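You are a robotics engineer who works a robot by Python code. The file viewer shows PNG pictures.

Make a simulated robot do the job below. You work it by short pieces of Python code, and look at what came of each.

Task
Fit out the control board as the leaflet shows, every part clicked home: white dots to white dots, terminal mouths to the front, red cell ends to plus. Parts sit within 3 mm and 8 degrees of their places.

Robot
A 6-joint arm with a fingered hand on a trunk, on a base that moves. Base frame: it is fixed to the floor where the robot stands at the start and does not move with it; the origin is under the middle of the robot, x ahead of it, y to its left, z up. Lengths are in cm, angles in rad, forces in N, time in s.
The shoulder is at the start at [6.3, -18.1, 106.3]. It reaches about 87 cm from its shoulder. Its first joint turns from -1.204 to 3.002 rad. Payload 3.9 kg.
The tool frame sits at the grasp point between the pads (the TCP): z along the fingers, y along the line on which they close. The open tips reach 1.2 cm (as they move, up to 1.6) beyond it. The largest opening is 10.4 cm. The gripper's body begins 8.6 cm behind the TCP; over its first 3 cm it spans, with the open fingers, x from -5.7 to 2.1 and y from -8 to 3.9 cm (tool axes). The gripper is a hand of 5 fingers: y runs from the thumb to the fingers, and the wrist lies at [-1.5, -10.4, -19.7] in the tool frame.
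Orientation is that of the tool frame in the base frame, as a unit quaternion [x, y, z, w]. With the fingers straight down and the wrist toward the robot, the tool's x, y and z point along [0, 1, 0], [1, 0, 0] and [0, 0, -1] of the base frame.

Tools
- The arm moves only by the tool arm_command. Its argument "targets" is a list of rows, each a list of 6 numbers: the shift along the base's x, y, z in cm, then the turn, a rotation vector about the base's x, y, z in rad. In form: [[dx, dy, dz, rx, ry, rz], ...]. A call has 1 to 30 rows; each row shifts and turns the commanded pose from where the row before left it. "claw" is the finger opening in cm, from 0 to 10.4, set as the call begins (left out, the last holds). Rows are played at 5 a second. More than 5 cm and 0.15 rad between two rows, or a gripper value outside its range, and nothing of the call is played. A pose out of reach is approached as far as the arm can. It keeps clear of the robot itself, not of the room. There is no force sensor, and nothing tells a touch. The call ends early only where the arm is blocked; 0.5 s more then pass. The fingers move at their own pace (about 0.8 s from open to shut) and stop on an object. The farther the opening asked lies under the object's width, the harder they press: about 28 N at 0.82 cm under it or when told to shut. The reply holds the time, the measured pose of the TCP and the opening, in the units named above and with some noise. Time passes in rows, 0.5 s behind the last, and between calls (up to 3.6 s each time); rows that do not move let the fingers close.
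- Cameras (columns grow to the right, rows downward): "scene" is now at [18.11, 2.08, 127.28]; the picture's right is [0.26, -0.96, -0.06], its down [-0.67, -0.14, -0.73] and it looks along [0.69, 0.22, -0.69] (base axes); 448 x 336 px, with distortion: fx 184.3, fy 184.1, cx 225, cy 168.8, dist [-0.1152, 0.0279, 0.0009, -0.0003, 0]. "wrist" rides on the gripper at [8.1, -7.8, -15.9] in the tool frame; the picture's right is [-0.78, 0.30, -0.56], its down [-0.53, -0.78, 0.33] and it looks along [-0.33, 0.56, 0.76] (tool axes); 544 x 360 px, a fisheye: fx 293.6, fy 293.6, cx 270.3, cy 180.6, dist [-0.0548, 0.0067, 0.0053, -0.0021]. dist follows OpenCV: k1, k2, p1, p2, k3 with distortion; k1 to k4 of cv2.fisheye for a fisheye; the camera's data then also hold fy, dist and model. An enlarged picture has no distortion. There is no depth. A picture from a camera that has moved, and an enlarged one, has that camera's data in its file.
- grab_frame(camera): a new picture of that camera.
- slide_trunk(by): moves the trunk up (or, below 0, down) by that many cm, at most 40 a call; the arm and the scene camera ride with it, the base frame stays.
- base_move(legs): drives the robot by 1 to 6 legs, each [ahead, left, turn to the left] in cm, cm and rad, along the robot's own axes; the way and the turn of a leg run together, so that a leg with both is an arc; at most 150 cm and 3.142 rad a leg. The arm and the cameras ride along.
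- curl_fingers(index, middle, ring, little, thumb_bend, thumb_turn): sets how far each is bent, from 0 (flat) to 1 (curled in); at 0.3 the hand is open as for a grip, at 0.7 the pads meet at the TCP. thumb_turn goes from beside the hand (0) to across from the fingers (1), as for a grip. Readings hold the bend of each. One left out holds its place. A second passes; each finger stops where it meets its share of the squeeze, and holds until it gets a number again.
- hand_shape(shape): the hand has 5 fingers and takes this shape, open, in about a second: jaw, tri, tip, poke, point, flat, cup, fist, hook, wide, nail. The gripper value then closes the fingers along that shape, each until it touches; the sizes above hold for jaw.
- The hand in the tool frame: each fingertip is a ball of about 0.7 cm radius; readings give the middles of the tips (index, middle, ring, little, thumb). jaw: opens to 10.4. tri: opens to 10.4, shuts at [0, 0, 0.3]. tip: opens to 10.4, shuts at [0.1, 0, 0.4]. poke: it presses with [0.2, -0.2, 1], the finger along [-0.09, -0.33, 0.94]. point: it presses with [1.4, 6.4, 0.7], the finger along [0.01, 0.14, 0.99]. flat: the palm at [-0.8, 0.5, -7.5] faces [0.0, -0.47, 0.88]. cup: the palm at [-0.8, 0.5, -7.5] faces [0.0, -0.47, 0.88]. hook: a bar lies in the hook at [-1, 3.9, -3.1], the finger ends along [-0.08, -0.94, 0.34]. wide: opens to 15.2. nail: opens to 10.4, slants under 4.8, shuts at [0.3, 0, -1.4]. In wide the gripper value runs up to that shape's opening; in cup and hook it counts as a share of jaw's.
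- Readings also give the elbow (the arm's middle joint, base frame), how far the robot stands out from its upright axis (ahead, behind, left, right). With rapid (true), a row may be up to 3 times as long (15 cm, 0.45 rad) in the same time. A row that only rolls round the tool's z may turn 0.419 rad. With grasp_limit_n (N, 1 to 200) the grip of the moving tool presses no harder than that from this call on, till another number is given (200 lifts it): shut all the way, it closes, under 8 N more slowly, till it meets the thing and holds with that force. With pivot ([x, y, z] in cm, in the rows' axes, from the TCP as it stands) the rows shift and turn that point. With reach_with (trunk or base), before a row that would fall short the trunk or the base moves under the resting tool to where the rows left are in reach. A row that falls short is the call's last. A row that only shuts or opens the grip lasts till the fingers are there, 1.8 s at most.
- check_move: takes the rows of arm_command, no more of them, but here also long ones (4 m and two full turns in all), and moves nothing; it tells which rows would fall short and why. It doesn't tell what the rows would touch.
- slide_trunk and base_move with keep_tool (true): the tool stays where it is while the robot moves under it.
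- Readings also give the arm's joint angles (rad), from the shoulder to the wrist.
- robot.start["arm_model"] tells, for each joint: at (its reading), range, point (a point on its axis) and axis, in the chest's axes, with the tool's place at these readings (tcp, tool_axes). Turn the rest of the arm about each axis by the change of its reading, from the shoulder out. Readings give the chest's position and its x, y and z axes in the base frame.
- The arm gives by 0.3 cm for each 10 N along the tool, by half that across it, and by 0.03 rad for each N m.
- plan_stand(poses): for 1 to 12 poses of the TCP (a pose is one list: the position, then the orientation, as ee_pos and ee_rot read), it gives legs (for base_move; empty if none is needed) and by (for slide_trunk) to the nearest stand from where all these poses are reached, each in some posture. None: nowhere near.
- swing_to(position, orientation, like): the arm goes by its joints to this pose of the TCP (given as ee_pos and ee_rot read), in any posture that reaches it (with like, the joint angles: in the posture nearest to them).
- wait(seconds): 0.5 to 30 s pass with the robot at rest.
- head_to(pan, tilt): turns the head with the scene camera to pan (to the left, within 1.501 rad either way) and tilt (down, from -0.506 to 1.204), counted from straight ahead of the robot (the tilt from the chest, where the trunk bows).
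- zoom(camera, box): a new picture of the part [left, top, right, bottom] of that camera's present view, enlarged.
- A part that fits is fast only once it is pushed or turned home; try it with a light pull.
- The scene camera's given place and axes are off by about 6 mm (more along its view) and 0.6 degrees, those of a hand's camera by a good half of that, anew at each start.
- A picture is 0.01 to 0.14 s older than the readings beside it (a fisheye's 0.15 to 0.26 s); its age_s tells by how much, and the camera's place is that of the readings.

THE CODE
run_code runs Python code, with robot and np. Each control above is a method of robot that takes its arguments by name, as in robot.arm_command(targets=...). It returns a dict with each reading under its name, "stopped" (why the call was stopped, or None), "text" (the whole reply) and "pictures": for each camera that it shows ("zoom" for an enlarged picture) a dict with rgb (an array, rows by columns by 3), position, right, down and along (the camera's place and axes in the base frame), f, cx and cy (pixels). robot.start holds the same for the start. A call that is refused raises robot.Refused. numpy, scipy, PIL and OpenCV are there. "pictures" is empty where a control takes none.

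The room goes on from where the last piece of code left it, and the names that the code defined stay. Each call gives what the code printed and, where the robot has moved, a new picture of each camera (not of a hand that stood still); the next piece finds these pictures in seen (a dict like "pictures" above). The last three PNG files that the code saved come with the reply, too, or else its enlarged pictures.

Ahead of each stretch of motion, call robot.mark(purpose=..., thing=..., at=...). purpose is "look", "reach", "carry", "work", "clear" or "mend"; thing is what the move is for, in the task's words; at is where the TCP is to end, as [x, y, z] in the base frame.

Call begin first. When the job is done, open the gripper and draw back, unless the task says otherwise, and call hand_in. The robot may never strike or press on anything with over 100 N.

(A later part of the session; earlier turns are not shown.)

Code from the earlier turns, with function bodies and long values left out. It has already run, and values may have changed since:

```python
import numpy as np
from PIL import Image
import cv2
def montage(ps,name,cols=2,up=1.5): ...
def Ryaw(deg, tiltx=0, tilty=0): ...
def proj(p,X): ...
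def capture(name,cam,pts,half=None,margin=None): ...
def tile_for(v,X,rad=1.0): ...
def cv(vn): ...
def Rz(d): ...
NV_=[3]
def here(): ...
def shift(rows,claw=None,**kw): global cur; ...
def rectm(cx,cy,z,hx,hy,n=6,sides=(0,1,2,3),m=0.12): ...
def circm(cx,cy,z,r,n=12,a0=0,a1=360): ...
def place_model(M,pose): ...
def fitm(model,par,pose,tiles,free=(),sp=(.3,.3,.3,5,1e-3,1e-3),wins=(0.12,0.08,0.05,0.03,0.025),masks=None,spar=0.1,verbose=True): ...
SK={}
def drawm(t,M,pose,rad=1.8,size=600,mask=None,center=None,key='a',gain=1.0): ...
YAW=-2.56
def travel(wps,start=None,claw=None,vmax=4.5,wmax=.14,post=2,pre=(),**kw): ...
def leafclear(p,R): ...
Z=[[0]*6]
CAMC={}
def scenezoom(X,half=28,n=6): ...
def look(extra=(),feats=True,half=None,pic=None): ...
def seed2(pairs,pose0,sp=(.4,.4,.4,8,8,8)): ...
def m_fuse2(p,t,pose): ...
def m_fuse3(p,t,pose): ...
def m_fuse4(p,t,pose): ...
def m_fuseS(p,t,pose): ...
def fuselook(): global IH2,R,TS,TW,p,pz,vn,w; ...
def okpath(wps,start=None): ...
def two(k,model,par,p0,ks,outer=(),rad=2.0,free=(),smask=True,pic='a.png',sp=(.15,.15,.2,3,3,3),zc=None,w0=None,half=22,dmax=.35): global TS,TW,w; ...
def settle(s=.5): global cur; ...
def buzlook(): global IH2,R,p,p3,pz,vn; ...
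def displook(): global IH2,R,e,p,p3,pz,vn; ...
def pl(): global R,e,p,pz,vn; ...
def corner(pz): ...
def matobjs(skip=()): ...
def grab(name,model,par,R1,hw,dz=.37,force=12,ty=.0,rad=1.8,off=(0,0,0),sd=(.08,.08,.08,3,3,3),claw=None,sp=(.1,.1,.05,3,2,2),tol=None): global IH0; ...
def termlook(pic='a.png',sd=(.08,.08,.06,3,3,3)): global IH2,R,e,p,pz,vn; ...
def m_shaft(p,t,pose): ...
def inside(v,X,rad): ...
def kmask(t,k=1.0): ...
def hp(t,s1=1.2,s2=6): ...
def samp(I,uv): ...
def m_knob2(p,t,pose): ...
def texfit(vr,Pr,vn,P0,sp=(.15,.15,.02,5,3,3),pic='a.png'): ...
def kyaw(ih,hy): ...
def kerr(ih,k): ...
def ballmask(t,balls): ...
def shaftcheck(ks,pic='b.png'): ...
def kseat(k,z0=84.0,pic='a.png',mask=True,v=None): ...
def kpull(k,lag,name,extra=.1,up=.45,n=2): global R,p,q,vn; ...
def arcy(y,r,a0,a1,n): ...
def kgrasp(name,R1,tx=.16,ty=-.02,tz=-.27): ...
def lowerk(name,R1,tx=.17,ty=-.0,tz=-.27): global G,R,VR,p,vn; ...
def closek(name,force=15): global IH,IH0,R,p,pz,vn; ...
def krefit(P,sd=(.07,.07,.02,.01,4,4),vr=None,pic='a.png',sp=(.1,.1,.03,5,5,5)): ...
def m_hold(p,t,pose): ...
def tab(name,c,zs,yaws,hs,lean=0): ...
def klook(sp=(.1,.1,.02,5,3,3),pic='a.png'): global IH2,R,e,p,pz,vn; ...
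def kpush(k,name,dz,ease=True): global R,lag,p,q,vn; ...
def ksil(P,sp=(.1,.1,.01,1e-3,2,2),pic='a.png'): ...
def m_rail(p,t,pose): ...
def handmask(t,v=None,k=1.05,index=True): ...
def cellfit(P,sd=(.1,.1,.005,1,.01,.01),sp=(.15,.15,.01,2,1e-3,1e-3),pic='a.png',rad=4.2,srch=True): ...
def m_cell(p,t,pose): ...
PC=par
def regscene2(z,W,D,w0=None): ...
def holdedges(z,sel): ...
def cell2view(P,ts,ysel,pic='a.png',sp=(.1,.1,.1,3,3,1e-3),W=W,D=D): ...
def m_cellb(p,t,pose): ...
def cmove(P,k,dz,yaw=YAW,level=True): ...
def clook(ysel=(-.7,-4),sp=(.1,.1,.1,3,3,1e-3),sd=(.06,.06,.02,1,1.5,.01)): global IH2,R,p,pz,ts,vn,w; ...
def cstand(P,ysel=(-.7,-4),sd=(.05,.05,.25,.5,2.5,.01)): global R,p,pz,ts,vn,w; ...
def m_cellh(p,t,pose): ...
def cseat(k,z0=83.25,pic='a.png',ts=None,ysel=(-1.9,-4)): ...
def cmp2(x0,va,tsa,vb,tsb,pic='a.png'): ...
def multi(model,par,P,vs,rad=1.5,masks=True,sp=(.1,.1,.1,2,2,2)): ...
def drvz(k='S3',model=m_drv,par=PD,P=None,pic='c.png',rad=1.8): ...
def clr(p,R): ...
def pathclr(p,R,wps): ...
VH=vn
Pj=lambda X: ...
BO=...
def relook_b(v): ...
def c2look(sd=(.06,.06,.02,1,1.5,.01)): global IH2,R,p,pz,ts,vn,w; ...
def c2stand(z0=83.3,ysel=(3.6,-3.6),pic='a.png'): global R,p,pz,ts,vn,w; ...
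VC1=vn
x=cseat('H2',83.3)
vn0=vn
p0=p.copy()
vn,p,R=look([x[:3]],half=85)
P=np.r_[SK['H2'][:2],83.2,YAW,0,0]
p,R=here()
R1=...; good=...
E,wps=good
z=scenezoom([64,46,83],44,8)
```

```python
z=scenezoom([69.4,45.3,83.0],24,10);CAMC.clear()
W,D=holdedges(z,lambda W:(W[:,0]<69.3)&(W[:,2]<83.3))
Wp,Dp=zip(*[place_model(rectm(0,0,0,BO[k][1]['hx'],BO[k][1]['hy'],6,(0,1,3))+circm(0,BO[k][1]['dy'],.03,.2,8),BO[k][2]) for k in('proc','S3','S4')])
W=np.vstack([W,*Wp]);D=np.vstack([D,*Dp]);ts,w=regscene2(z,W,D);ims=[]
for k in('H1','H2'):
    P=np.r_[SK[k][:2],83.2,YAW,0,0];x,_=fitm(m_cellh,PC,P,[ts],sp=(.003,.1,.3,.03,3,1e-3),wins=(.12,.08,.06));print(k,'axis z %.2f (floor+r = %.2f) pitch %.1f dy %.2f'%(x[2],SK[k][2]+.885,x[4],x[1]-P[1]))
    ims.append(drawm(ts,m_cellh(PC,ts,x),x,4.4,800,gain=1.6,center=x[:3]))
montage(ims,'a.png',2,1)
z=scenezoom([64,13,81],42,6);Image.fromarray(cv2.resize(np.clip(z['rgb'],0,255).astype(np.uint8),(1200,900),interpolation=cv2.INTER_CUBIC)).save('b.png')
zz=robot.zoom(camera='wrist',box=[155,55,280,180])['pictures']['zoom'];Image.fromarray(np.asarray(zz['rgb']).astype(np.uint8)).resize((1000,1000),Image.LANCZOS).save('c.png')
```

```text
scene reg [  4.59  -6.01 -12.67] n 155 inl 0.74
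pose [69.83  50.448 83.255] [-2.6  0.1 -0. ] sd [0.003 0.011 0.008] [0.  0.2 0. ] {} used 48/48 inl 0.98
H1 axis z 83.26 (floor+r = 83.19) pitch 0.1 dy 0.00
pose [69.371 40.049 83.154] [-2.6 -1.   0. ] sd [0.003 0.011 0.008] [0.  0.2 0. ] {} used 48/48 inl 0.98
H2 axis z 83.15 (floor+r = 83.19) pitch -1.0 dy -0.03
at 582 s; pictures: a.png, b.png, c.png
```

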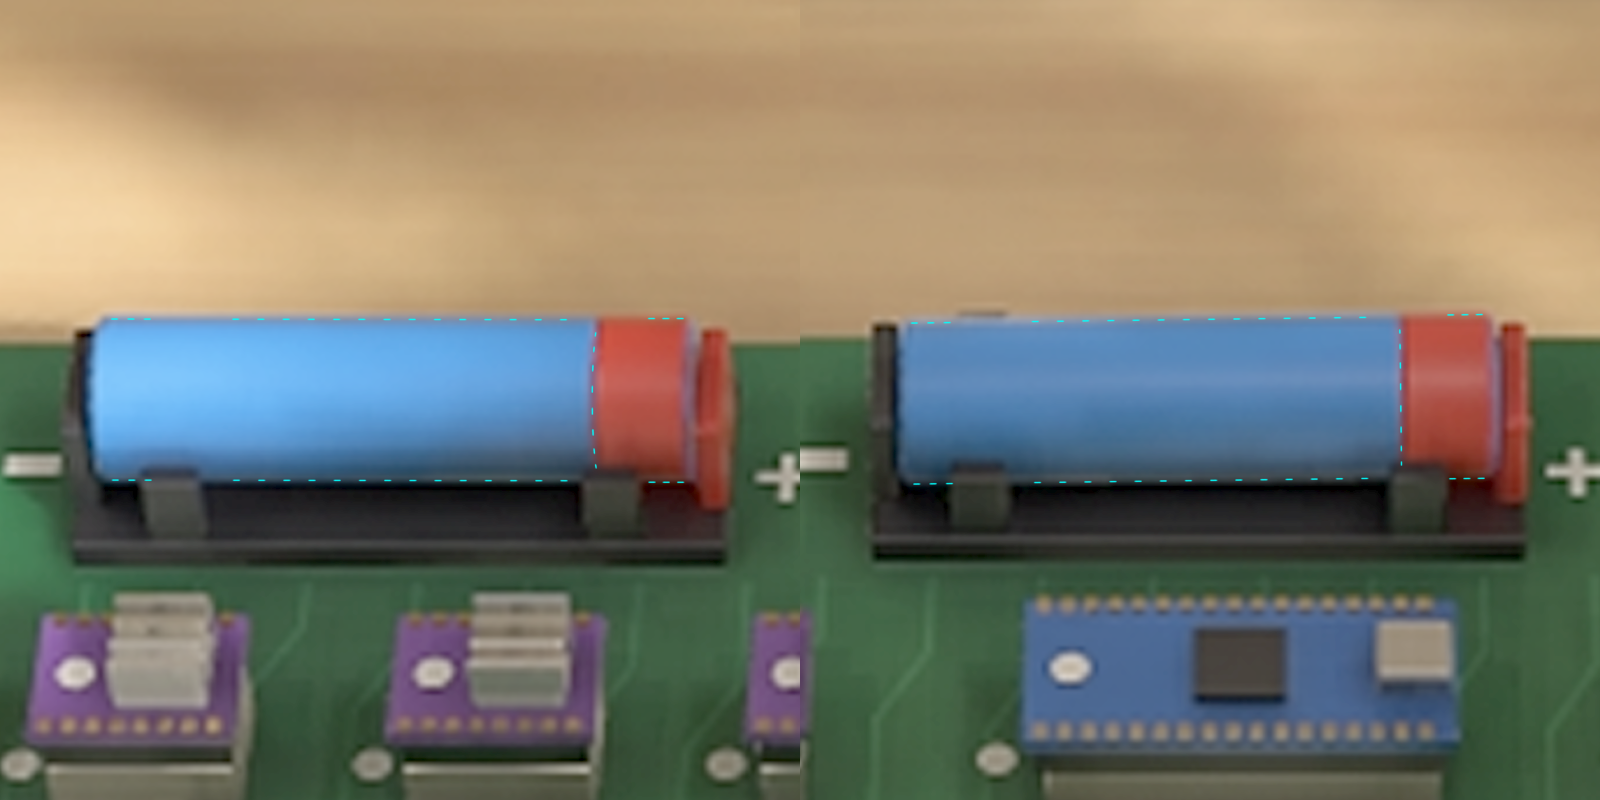

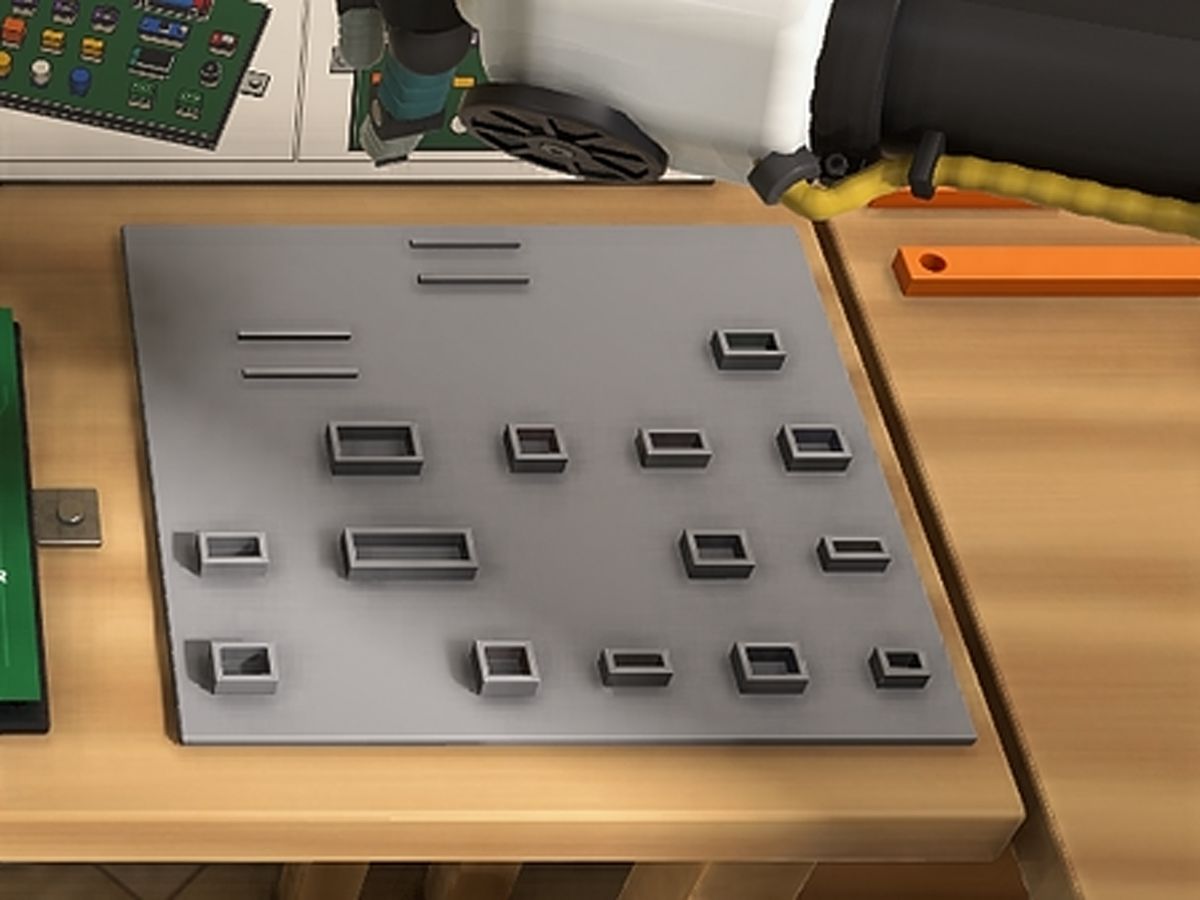

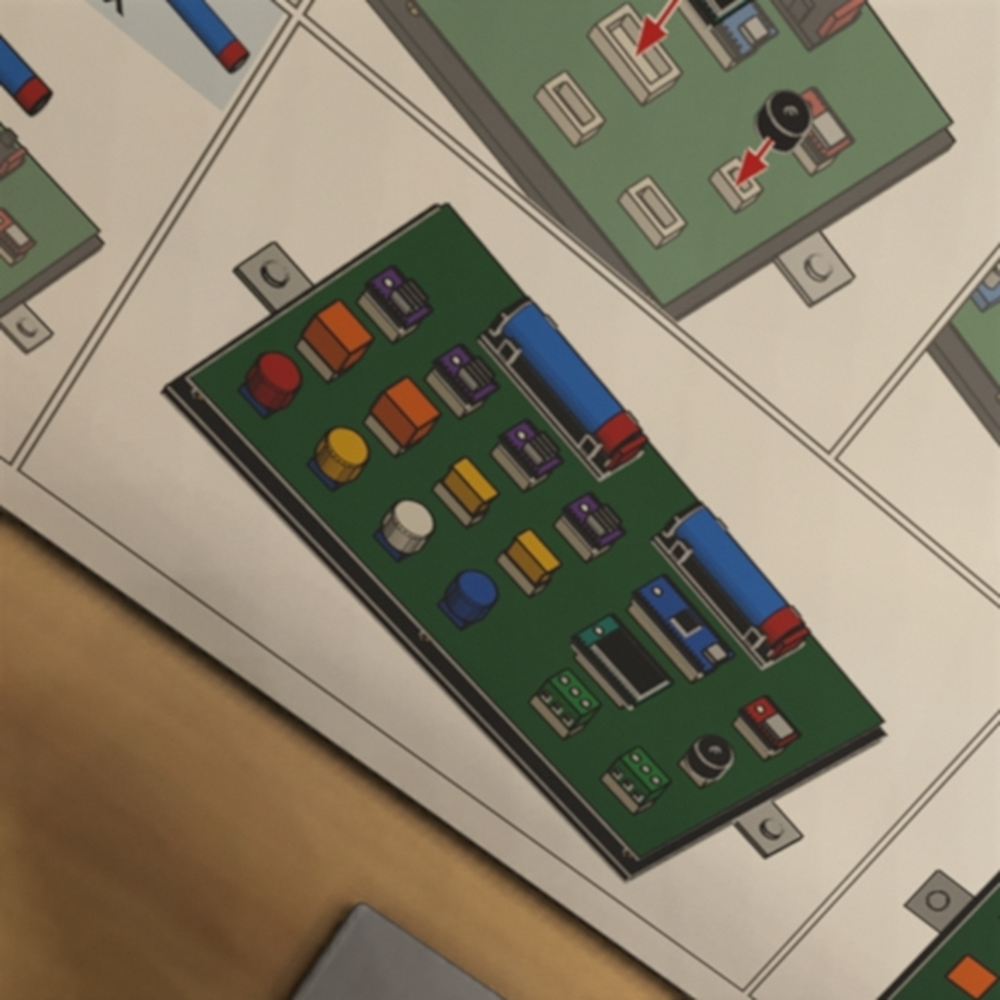

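```python
NV_[0]+=1;vn='w%d'%NV_[0]
capture(vn,'wrist',[np.r_[SK['H2'][:2],83.2],np.r_[SK['H1'][:2],83.2]],half=45,margin=4);capture(vn,'wrist',[o[2][:3] for o in BO.values()],half=45,margin=2.5);p,R=relook_b(vn)
def m_cellw(p,t,pose):
    return m_cellh(p,t,pose)
ims=[]
for k,vs in(('H1',[VH,VC1,'w264','w261',vn]),('H2',[vn])):
    P=np.r_[SK[k][:2],83.2,YAW,0,0];tl=[tile_for(cv(v),P[:3],3.6) for v in vs];CAMC.clear()
    print(k,[np.round(t['position']-P[:3]).tolist() for t in tl])
    x,par=fitm(m_cellh,PC,P,tl+[ts],('r',),sp=(.1,.1,.3,1,3,1e-3),wins=(.1,.07,.05),spar=.03);print(k,'off',(x-P)[:3].round(3))
    ims+=[drawm(t,m_cellh(par,t,x),x,4.4,600,gain=1.6,center=x[:3]) for t in tl]
montage(ims,'a.png',3,.9)
```

```text
w266 dv [-0.01  0.29 -0.08] [3.9 0.6 1.1] proc 0.01 radio 0.01 disp 0.01 S4 0.01 S3 0.01 T1 0.01 T2 0.01 | tcp [65.972 22.064 96.065] [-0.08 -0.56  0.  ]
H1 [[-2.0, -3.0, 18.0], [-7.0, -2.0, 18.0], [-8.0, -2.0, 16.0], [-9.0, -18.0, 18.0], [-12.0, -20.0, 29.0]]
pose [69.84  50.46  83.235] [-1.5  1.2 -0. ] sd [0.003 0.004 0.006] [0.1 0.2 0. ] {'r': 0.906} used 270/288 inl 0.95
H1 off [0.01  0.015 0.035]
H2 [[-11.0, -10.0, 29.0]]
pose [69.402 40.085 83.125] [-2.  -0.8 -0. ] sd [0.007 0.012 0.014] [0.2 0.4 0. ] {'r': 0.905} used 94/96 inl 0.99
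H2 off [ 0.032  0.007 -0.075]
at 582 s; pictures: a.png
```

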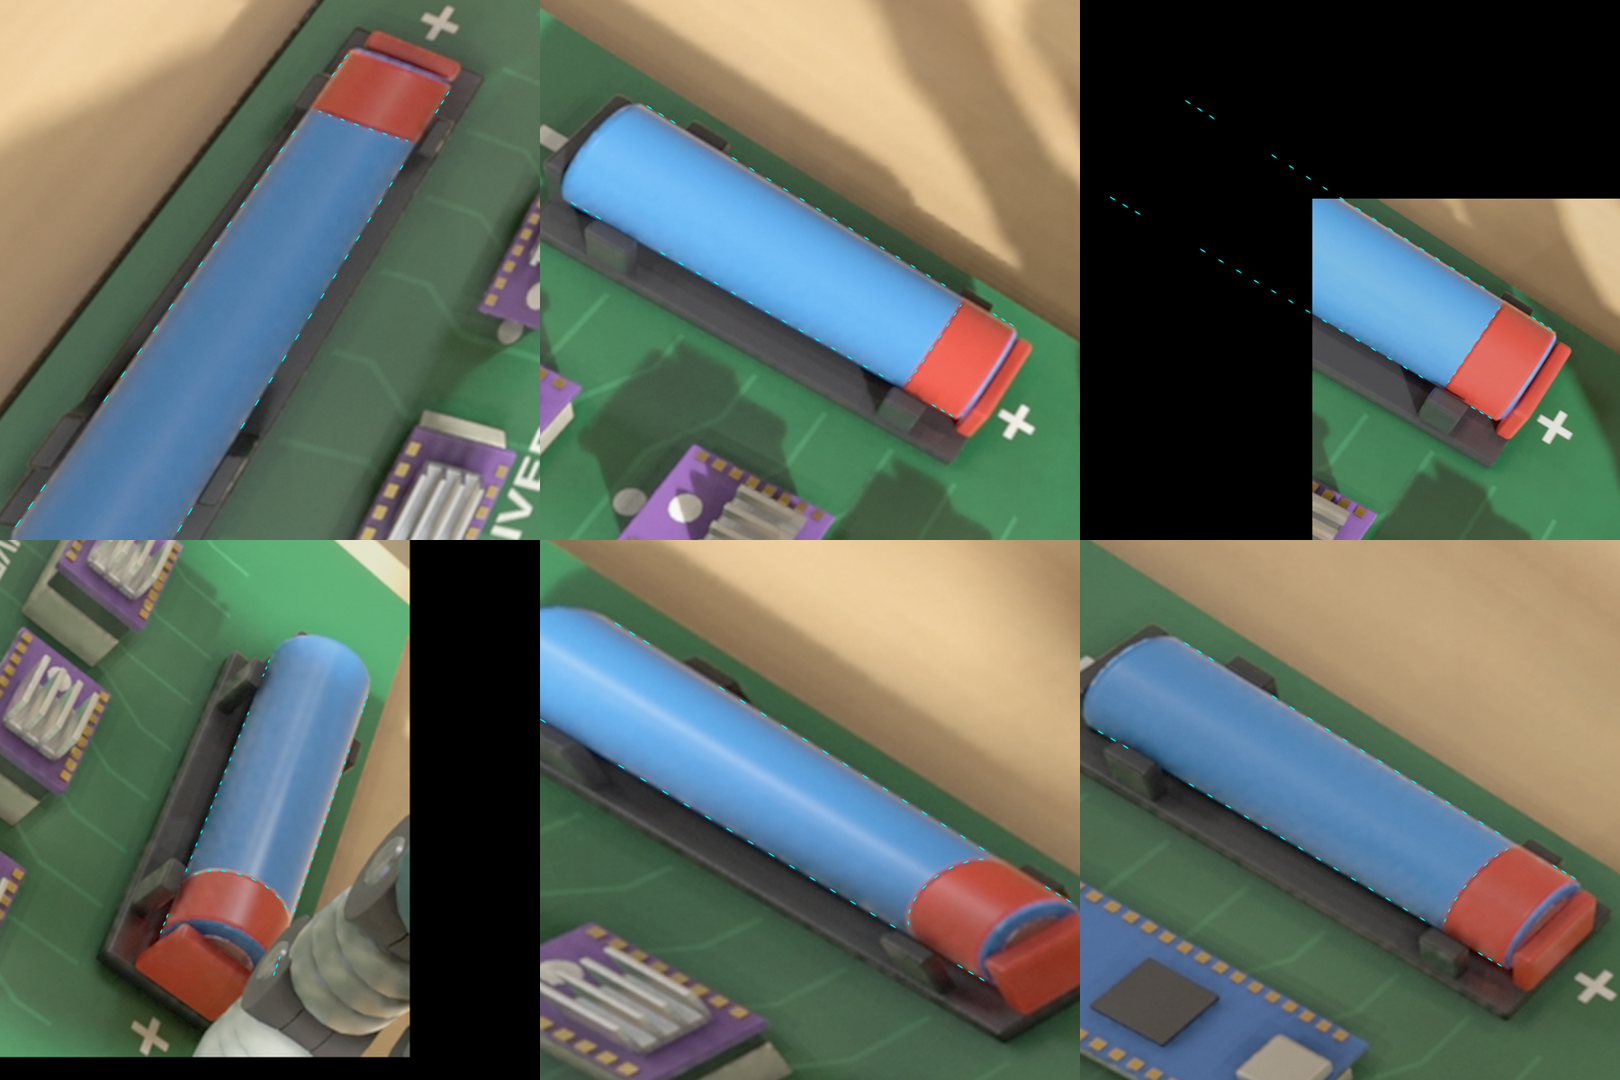

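```python
X1=np.r_[69.84,50.46,83.235,-1.5,1.2,0];p,R=here();R1=Ryaw(YAW,2,0)
G=np.r_[SK['H1'][:2],84.95]+Rz(YAW)@[0,.6,0]-R1@[.1,-.02,0]+[-.05,0,0]
wps=[(np.r_[G[:2]+[-.4,-3],88.3],R1),(G+[0,0,1.0],R1),(G,R1)];print(okpath(wps+[(G-[0,0,1.6],R1)]),pathclr(p,R,wps))
robot.mark(purpose='mend',thing='first cell',at=(G-[0,0,.75]).tolist())
travel(wps,claw=.3,post=1,grasp_limit_n=200);settle()
vn,p,R=look([X1[:3]],half=85);vb=vn;print('axis in tool',(R.T@(X1[:3]-p)).round(2))
t=tile_for(cv(vn),X1[:3],3.8);CAMC.clear();Image.fromarray(drawm(t,m_cellh(PC,t,X1),X1,4.2,900,gain=1.4,center=X1[:3])).save('a.png')
```

```text
ok 5.0
t 585.1 ee [69.86, 51.34, 85.05] [-3.09  2.74  0.56] w 0.46 tips [0.1, 0.91, 0.4] [0.01, -1.03, 0.38]
  q [ 0.64  0.01  0.    1.12 -0.34 -1.24  0.64]
w267 n 13 rms 0.005 max 0.015 dv [0.11 0.1  0.14] [ 0.9 -0.5 -0.8]
  map tcp [69.841 51.085 84.865] [-2.72  2.57  0.27]
axis in tool [-0.63  0.1   1.63]
at 586 s; pictures: scene, wrist, a.png
```

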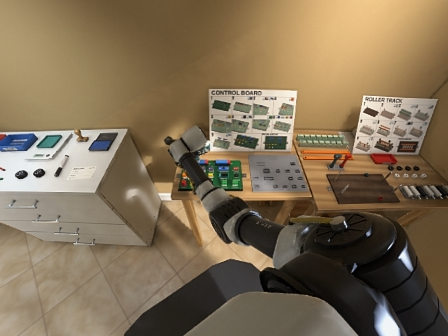

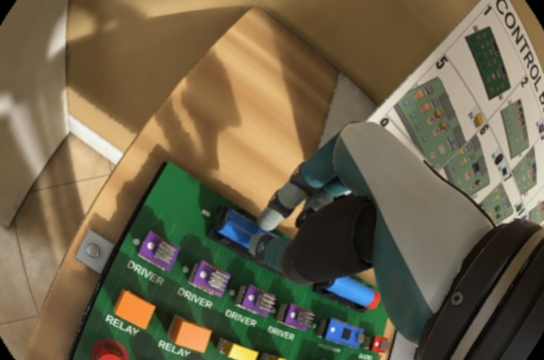

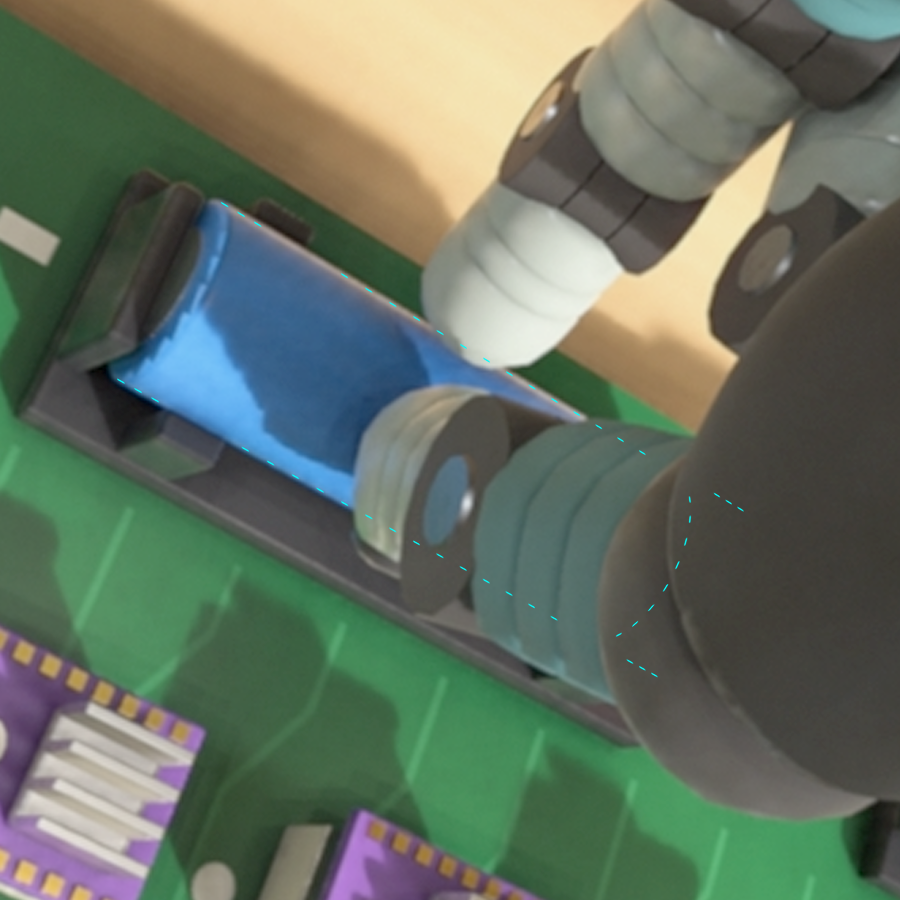

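```python
p,R=here();robot.mark(purpose='work',thing='first cell',at=[69.87,50.85,84.2])
tot=p[2]-83.27
shift([[0,-.22,-.2]]+[[0,0,-(tot-.2)/6]]*6+Z);zc=p[2]-tot;settle()
vn,p,R=look([X1[:3]],half=85);lag=p[2]-zc;print('lag %.2f'%lag);CAMC.clear()
montage([drawm(t,m_cellh(PC,t,X1),X1,2.6,800,gain=1.5,center=X1[:3]+[0,1.8,0]) for t in (tile_for(cv(v),X1[:3],3.8) for v in (vb,vn))],'a.png',2,1)
```

```text
t 587.7 ee [70.01, 51.36, 84.24] [-3.09  2.33  0.79] w 0.55 tips [0.1, 0.91, 0.4] [-0.09, -1.07, 0.31]
w268 n 10 rms 0.004 max 0.014 dv [0.1  0.09 0.04] [ 0.5 -1.5 -1.8]
  map tcp [70.009 50.928 84.058] [-2.73  2.36  0.43]
lag 0.79
at 588 s; pictures: scene, wrist, a.png
```

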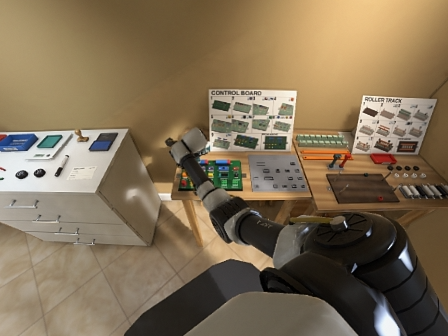

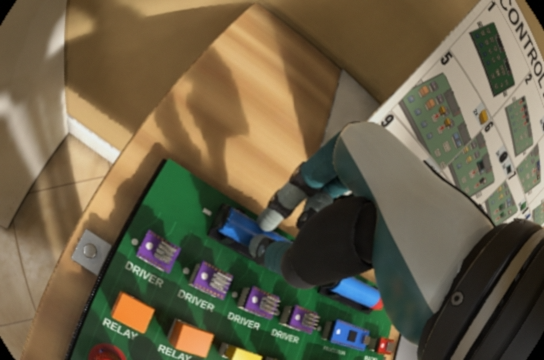

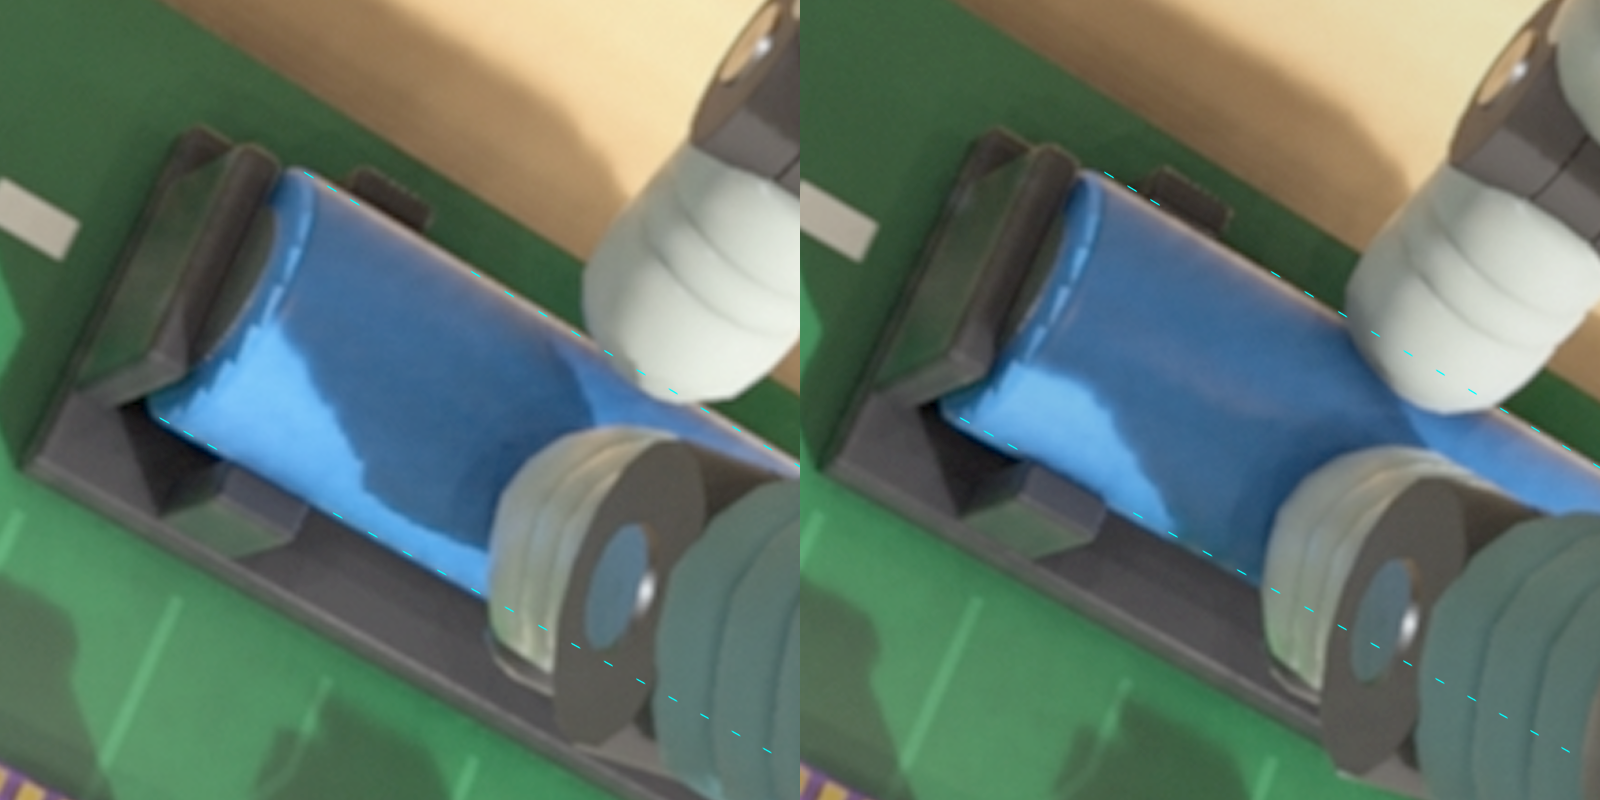

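```python
z=scenezoom([69.4,45.3,83.0],24,10);CAMC.clear()
W,D=holdedges(z,lambda W:(W[:,0]<69.3)&(W[:,2]<83.3)&(W[:,1]<49))
Wp,Dp=zip(*[place_model(rectm(0,0,0,BO[k][1]['hx'],BO[k][1]['hy'],6,(0,1,3))+circm(0,BO[k][1]['dy'],.03,.2,8),BO[k][2]) for k in('proc','S4')])
W=np.vstack([W,*Wp]);D=np.vstack([D,*Dp]);ts2,w=regscene2(z,W,D)
P=np.r_[69.84,50.46,83.15,-2.,0,0];t=tile_for(cv(vn),P[:3],3.8);mk=handmask(t);u0=proj(ts2,P[:3]+[0,-.6,0])[0][0];sm=lambda uv:uv[:,0]<u0
PCw=dict(PC,r=.9)
x,_=fitm(m_cellh,PCw,P,[t,ts2],sp=(.02,.05,.3,.5,3,1e-3),wins=(.1,.07,.05),masks=[mk,sm]);print('H1 z %.3f L %.2f R %.2f'%(x[2],x[2]+3.24*np.radians(x[4]),x[2]-3.24*np.radians(x[4])))
P2=np.r_[69.402,40.085,83.125,-2.,-.8,0]
montage([drawm(s,m_cellh(PCw,s,X1),X1,7.0,1400,gain=1.6,center=[69.6,44,83.2])[450:950] for s in(ts,ts2)],'a.png',1,1)
```

```text
scene reg [  4.68  -6.13 -12.72] n 112 inl 0.72
pose [69.835 50.478 83.211] [-1.5  0.2  0. ] sd [0.012 0.014 0.025] [0.3 0.6 0. ] {} used 42/96 inl 1.00
H1 z 83.211 L 83.22 R 83.20
at 588 s; pictures: a.png
```

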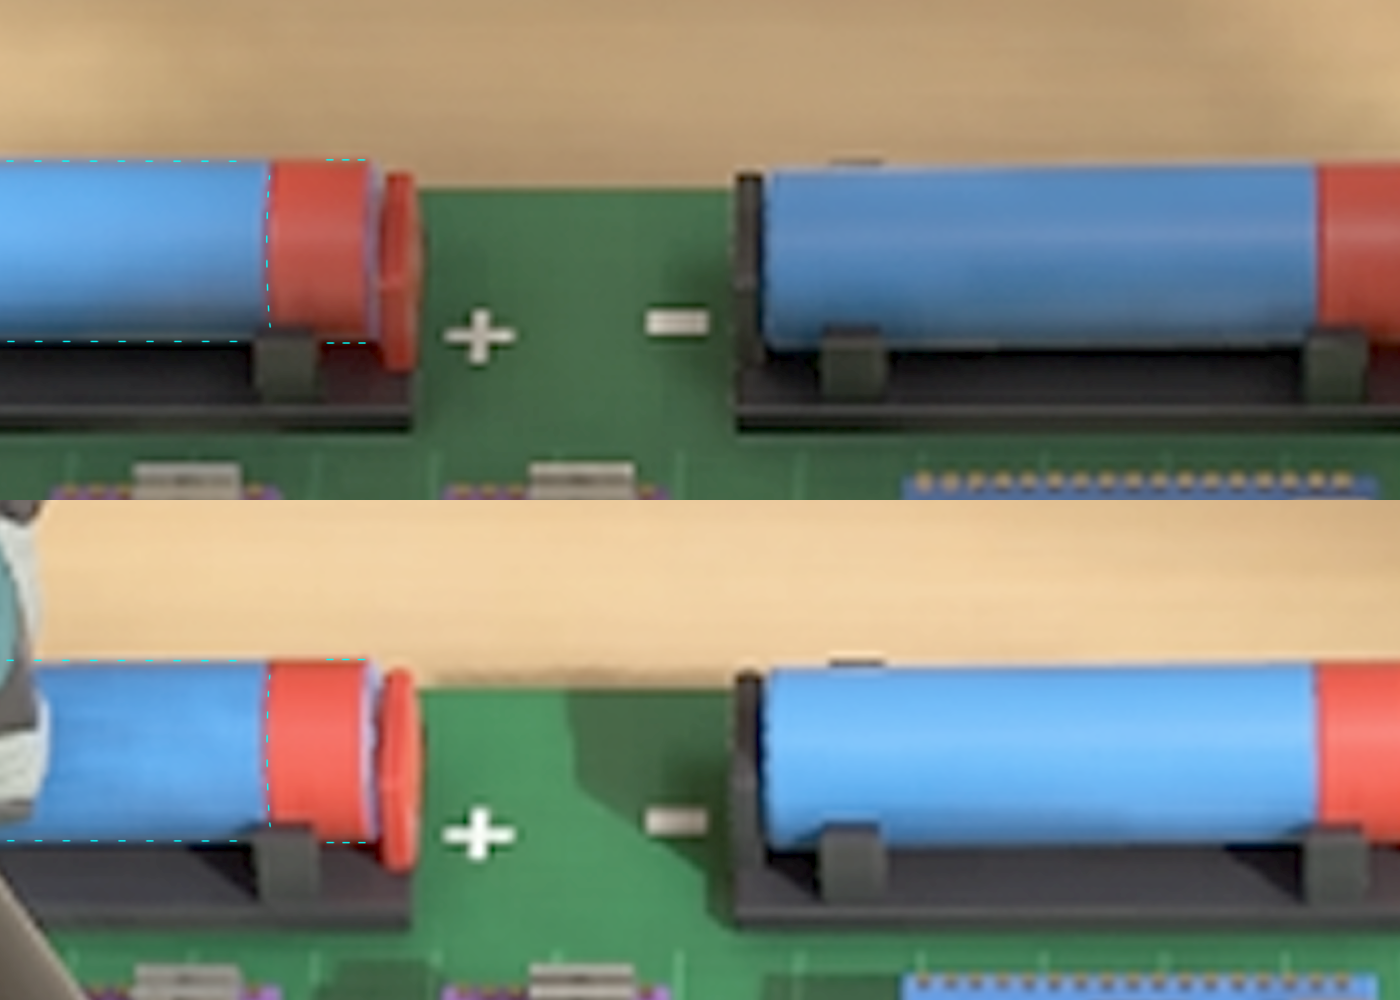

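```python
p,R=here()
shift([[0,0,-.2],[0,0,0],[0,0,.6],[0,0,.9]])
p1=np.r_[69.84,50.86,83.27-.2+1.5];E=np.array([66,22,96.]);R1=Ryaw(0)
robot.mark(purpose='clear',thing='control board',at=E.tolist())
travel([(p1+[0,0,1.5],R),(p1+[-.5,-3,4.5],R),(E,R1)],start=(p1,R),claw=6,grasp_limit_n=12,post=1);settle()
z=scenezoom([69.4,45.3,83.0],24,10);CAMC.clear()
W,D=holdedges(z,lambda W:(W[:,0]<69.3)&(W[:,2]<83.3))
Wp,Dp=zip(*[place_model(rectm(0,0,0,BO[k][1]['hx'],BO[k][1]['hy'],6,(0,1,3))+circm(0,BO[k][1]['dy'],.03,.2,8),BO[k][2]) for k in('proc','S3','S4')])
W=np.vstack([W,*Wp]);D=np.vstack([D,*Dp]);ts3,w=regscene2(z,W,D)
NV_[0]+=1;vn='w%d'%NV_[0]
capture(vn,'wrist',[np.r_[SK['H2'][:2],83.2],np.r_[SK['H1'][:2],83.2]],half=45,margin=4);capture(vn,'wrist',[o[2][:3] for o in BO.values()],half=45,margin=2.5);p,R=relook_b(vn)
for k in('H1','H2'):
    P=np.r_[SK[k][:2],83.2,YAW,0,0]
    for nm,s,v in(('before',ts,'w266'),('now',ts3,vn)):
        CAMC.clear();x,_=fitm(m_cellh,PCw,P,[tile_for(cv(v),P[:3],3.6),s],sp=(.05,.1,.3,1,3,1e-3),wins=(.1,.07,.05),verbose=False);print(k,nm,'off',(x-P)[:2].round(2),'yaw %.1f z %.3f L %.2f R %.2f'%(x[3],x[2],x[2]+3.24*np.radians(x[4]),x[2]-3.24*np.radians(x[4])))
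montage([drawm(s,m_cellh(PCw,s,X1),X1,9.5,1600,gain=1.6,center=[69.6,45.3,83.2])[600:1020] for s in(ts,ts3)],'a.png',1,1)
z=scenezoom([64,46,83],44,8)
Image.fromarray(cv2.resize(np.clip(z['rgb'],0,255).astype(np.uint8),(1600,1200),interpolation=cv2.INTER_CUBIC)).save('b.png')
```

```text
t 589.5 ee [69.97, 51.13, 84.83] [-3.02  2.82  0.8 ] w 0.42 tips [0.19, 0.57, 0.28] [0.02, -0.68, 0.25]
t 592.5 ee [66.01, 22.2, 96.26] [-0.24  0.32  0.16] w 5.98 tips [-0.06, 3.79, 0.39] [-0.01, -3.77, 0.24]
  q [-0.29  1.41  0.    1.96  0.69 -1.02  1.2 ]
scene reg [  4.25  -6.07 -12.26] n 155 inl 0.74
w269 dv [-0.04  0.3  -0.1 ] [5.6 0.9 2.4] proc 0.01 radio 0.01 disp 0.02 S4 0.01 S3 0.01 T1 0.01 T2 0.01 | tcp [66.033 21.881 96.094] [ 0.12 -0.27 -0.26]
H1 before off [0.02 0.02] yaw -1.7 z 83.239 L 83.30 R 83.18
H1 now off [0.04 0.03] yaw -1.8 z 83.145 L 83.13 R 83.16
H2 before off [0.03 0.01] yaw -2.0 z 83.134 L 83.09 R 83.18
H2 now off [0.03 0.01] yaw -2.0 z 83.133 L 83.09 R 83.17
at 593 s; pictures: scene, wrist, a.png, b.png
```

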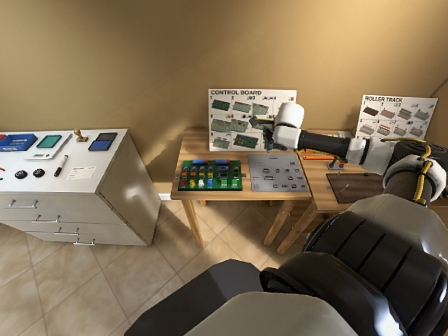

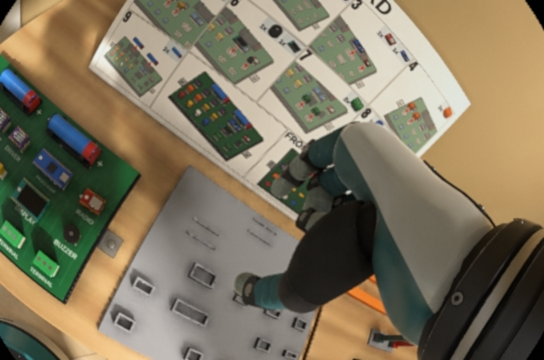

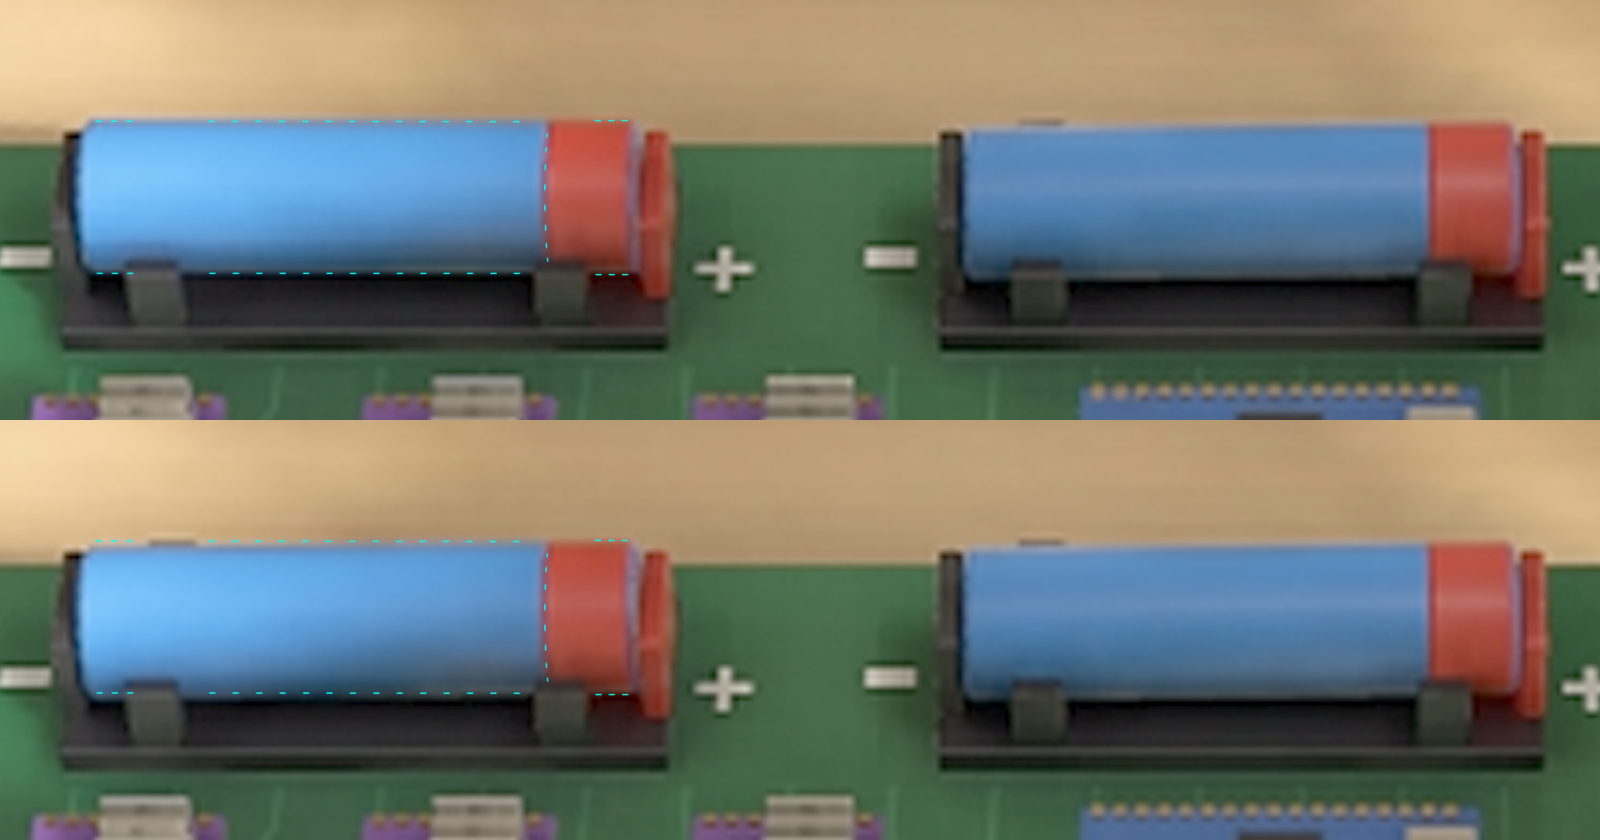

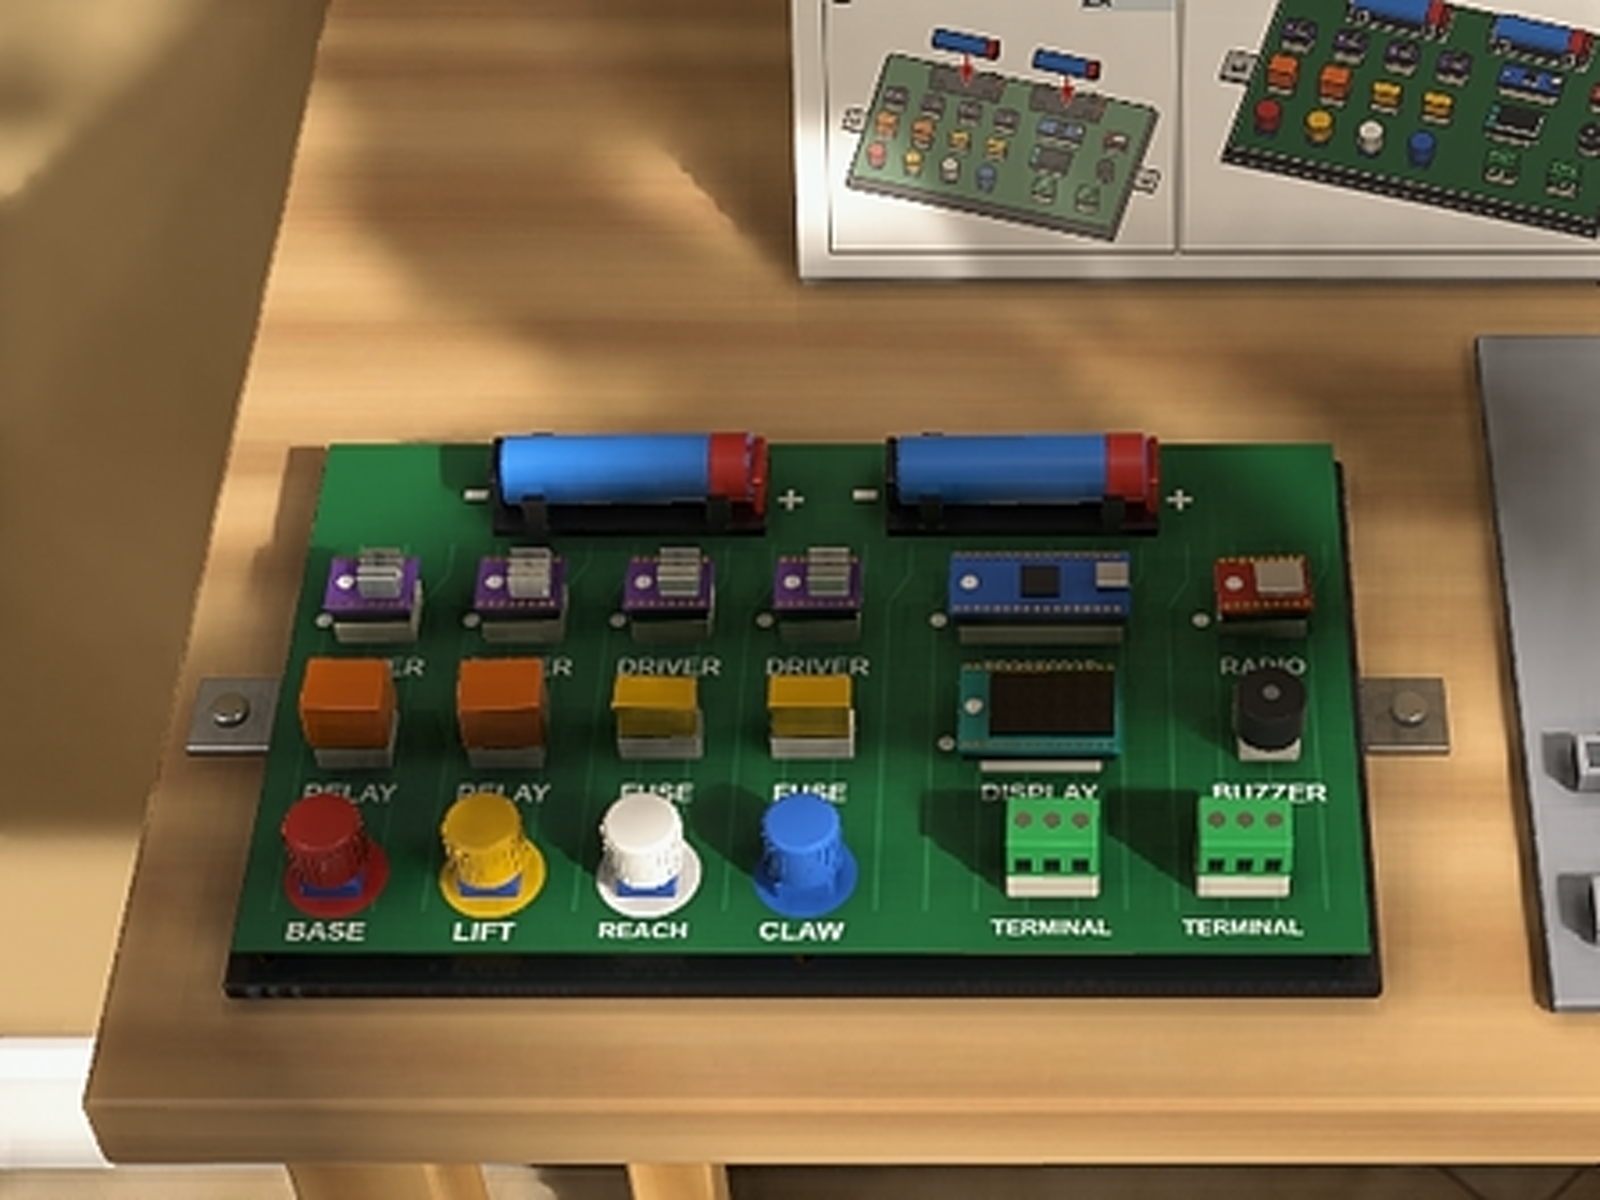

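Request:
hand_in()

```text
Handed in.
```

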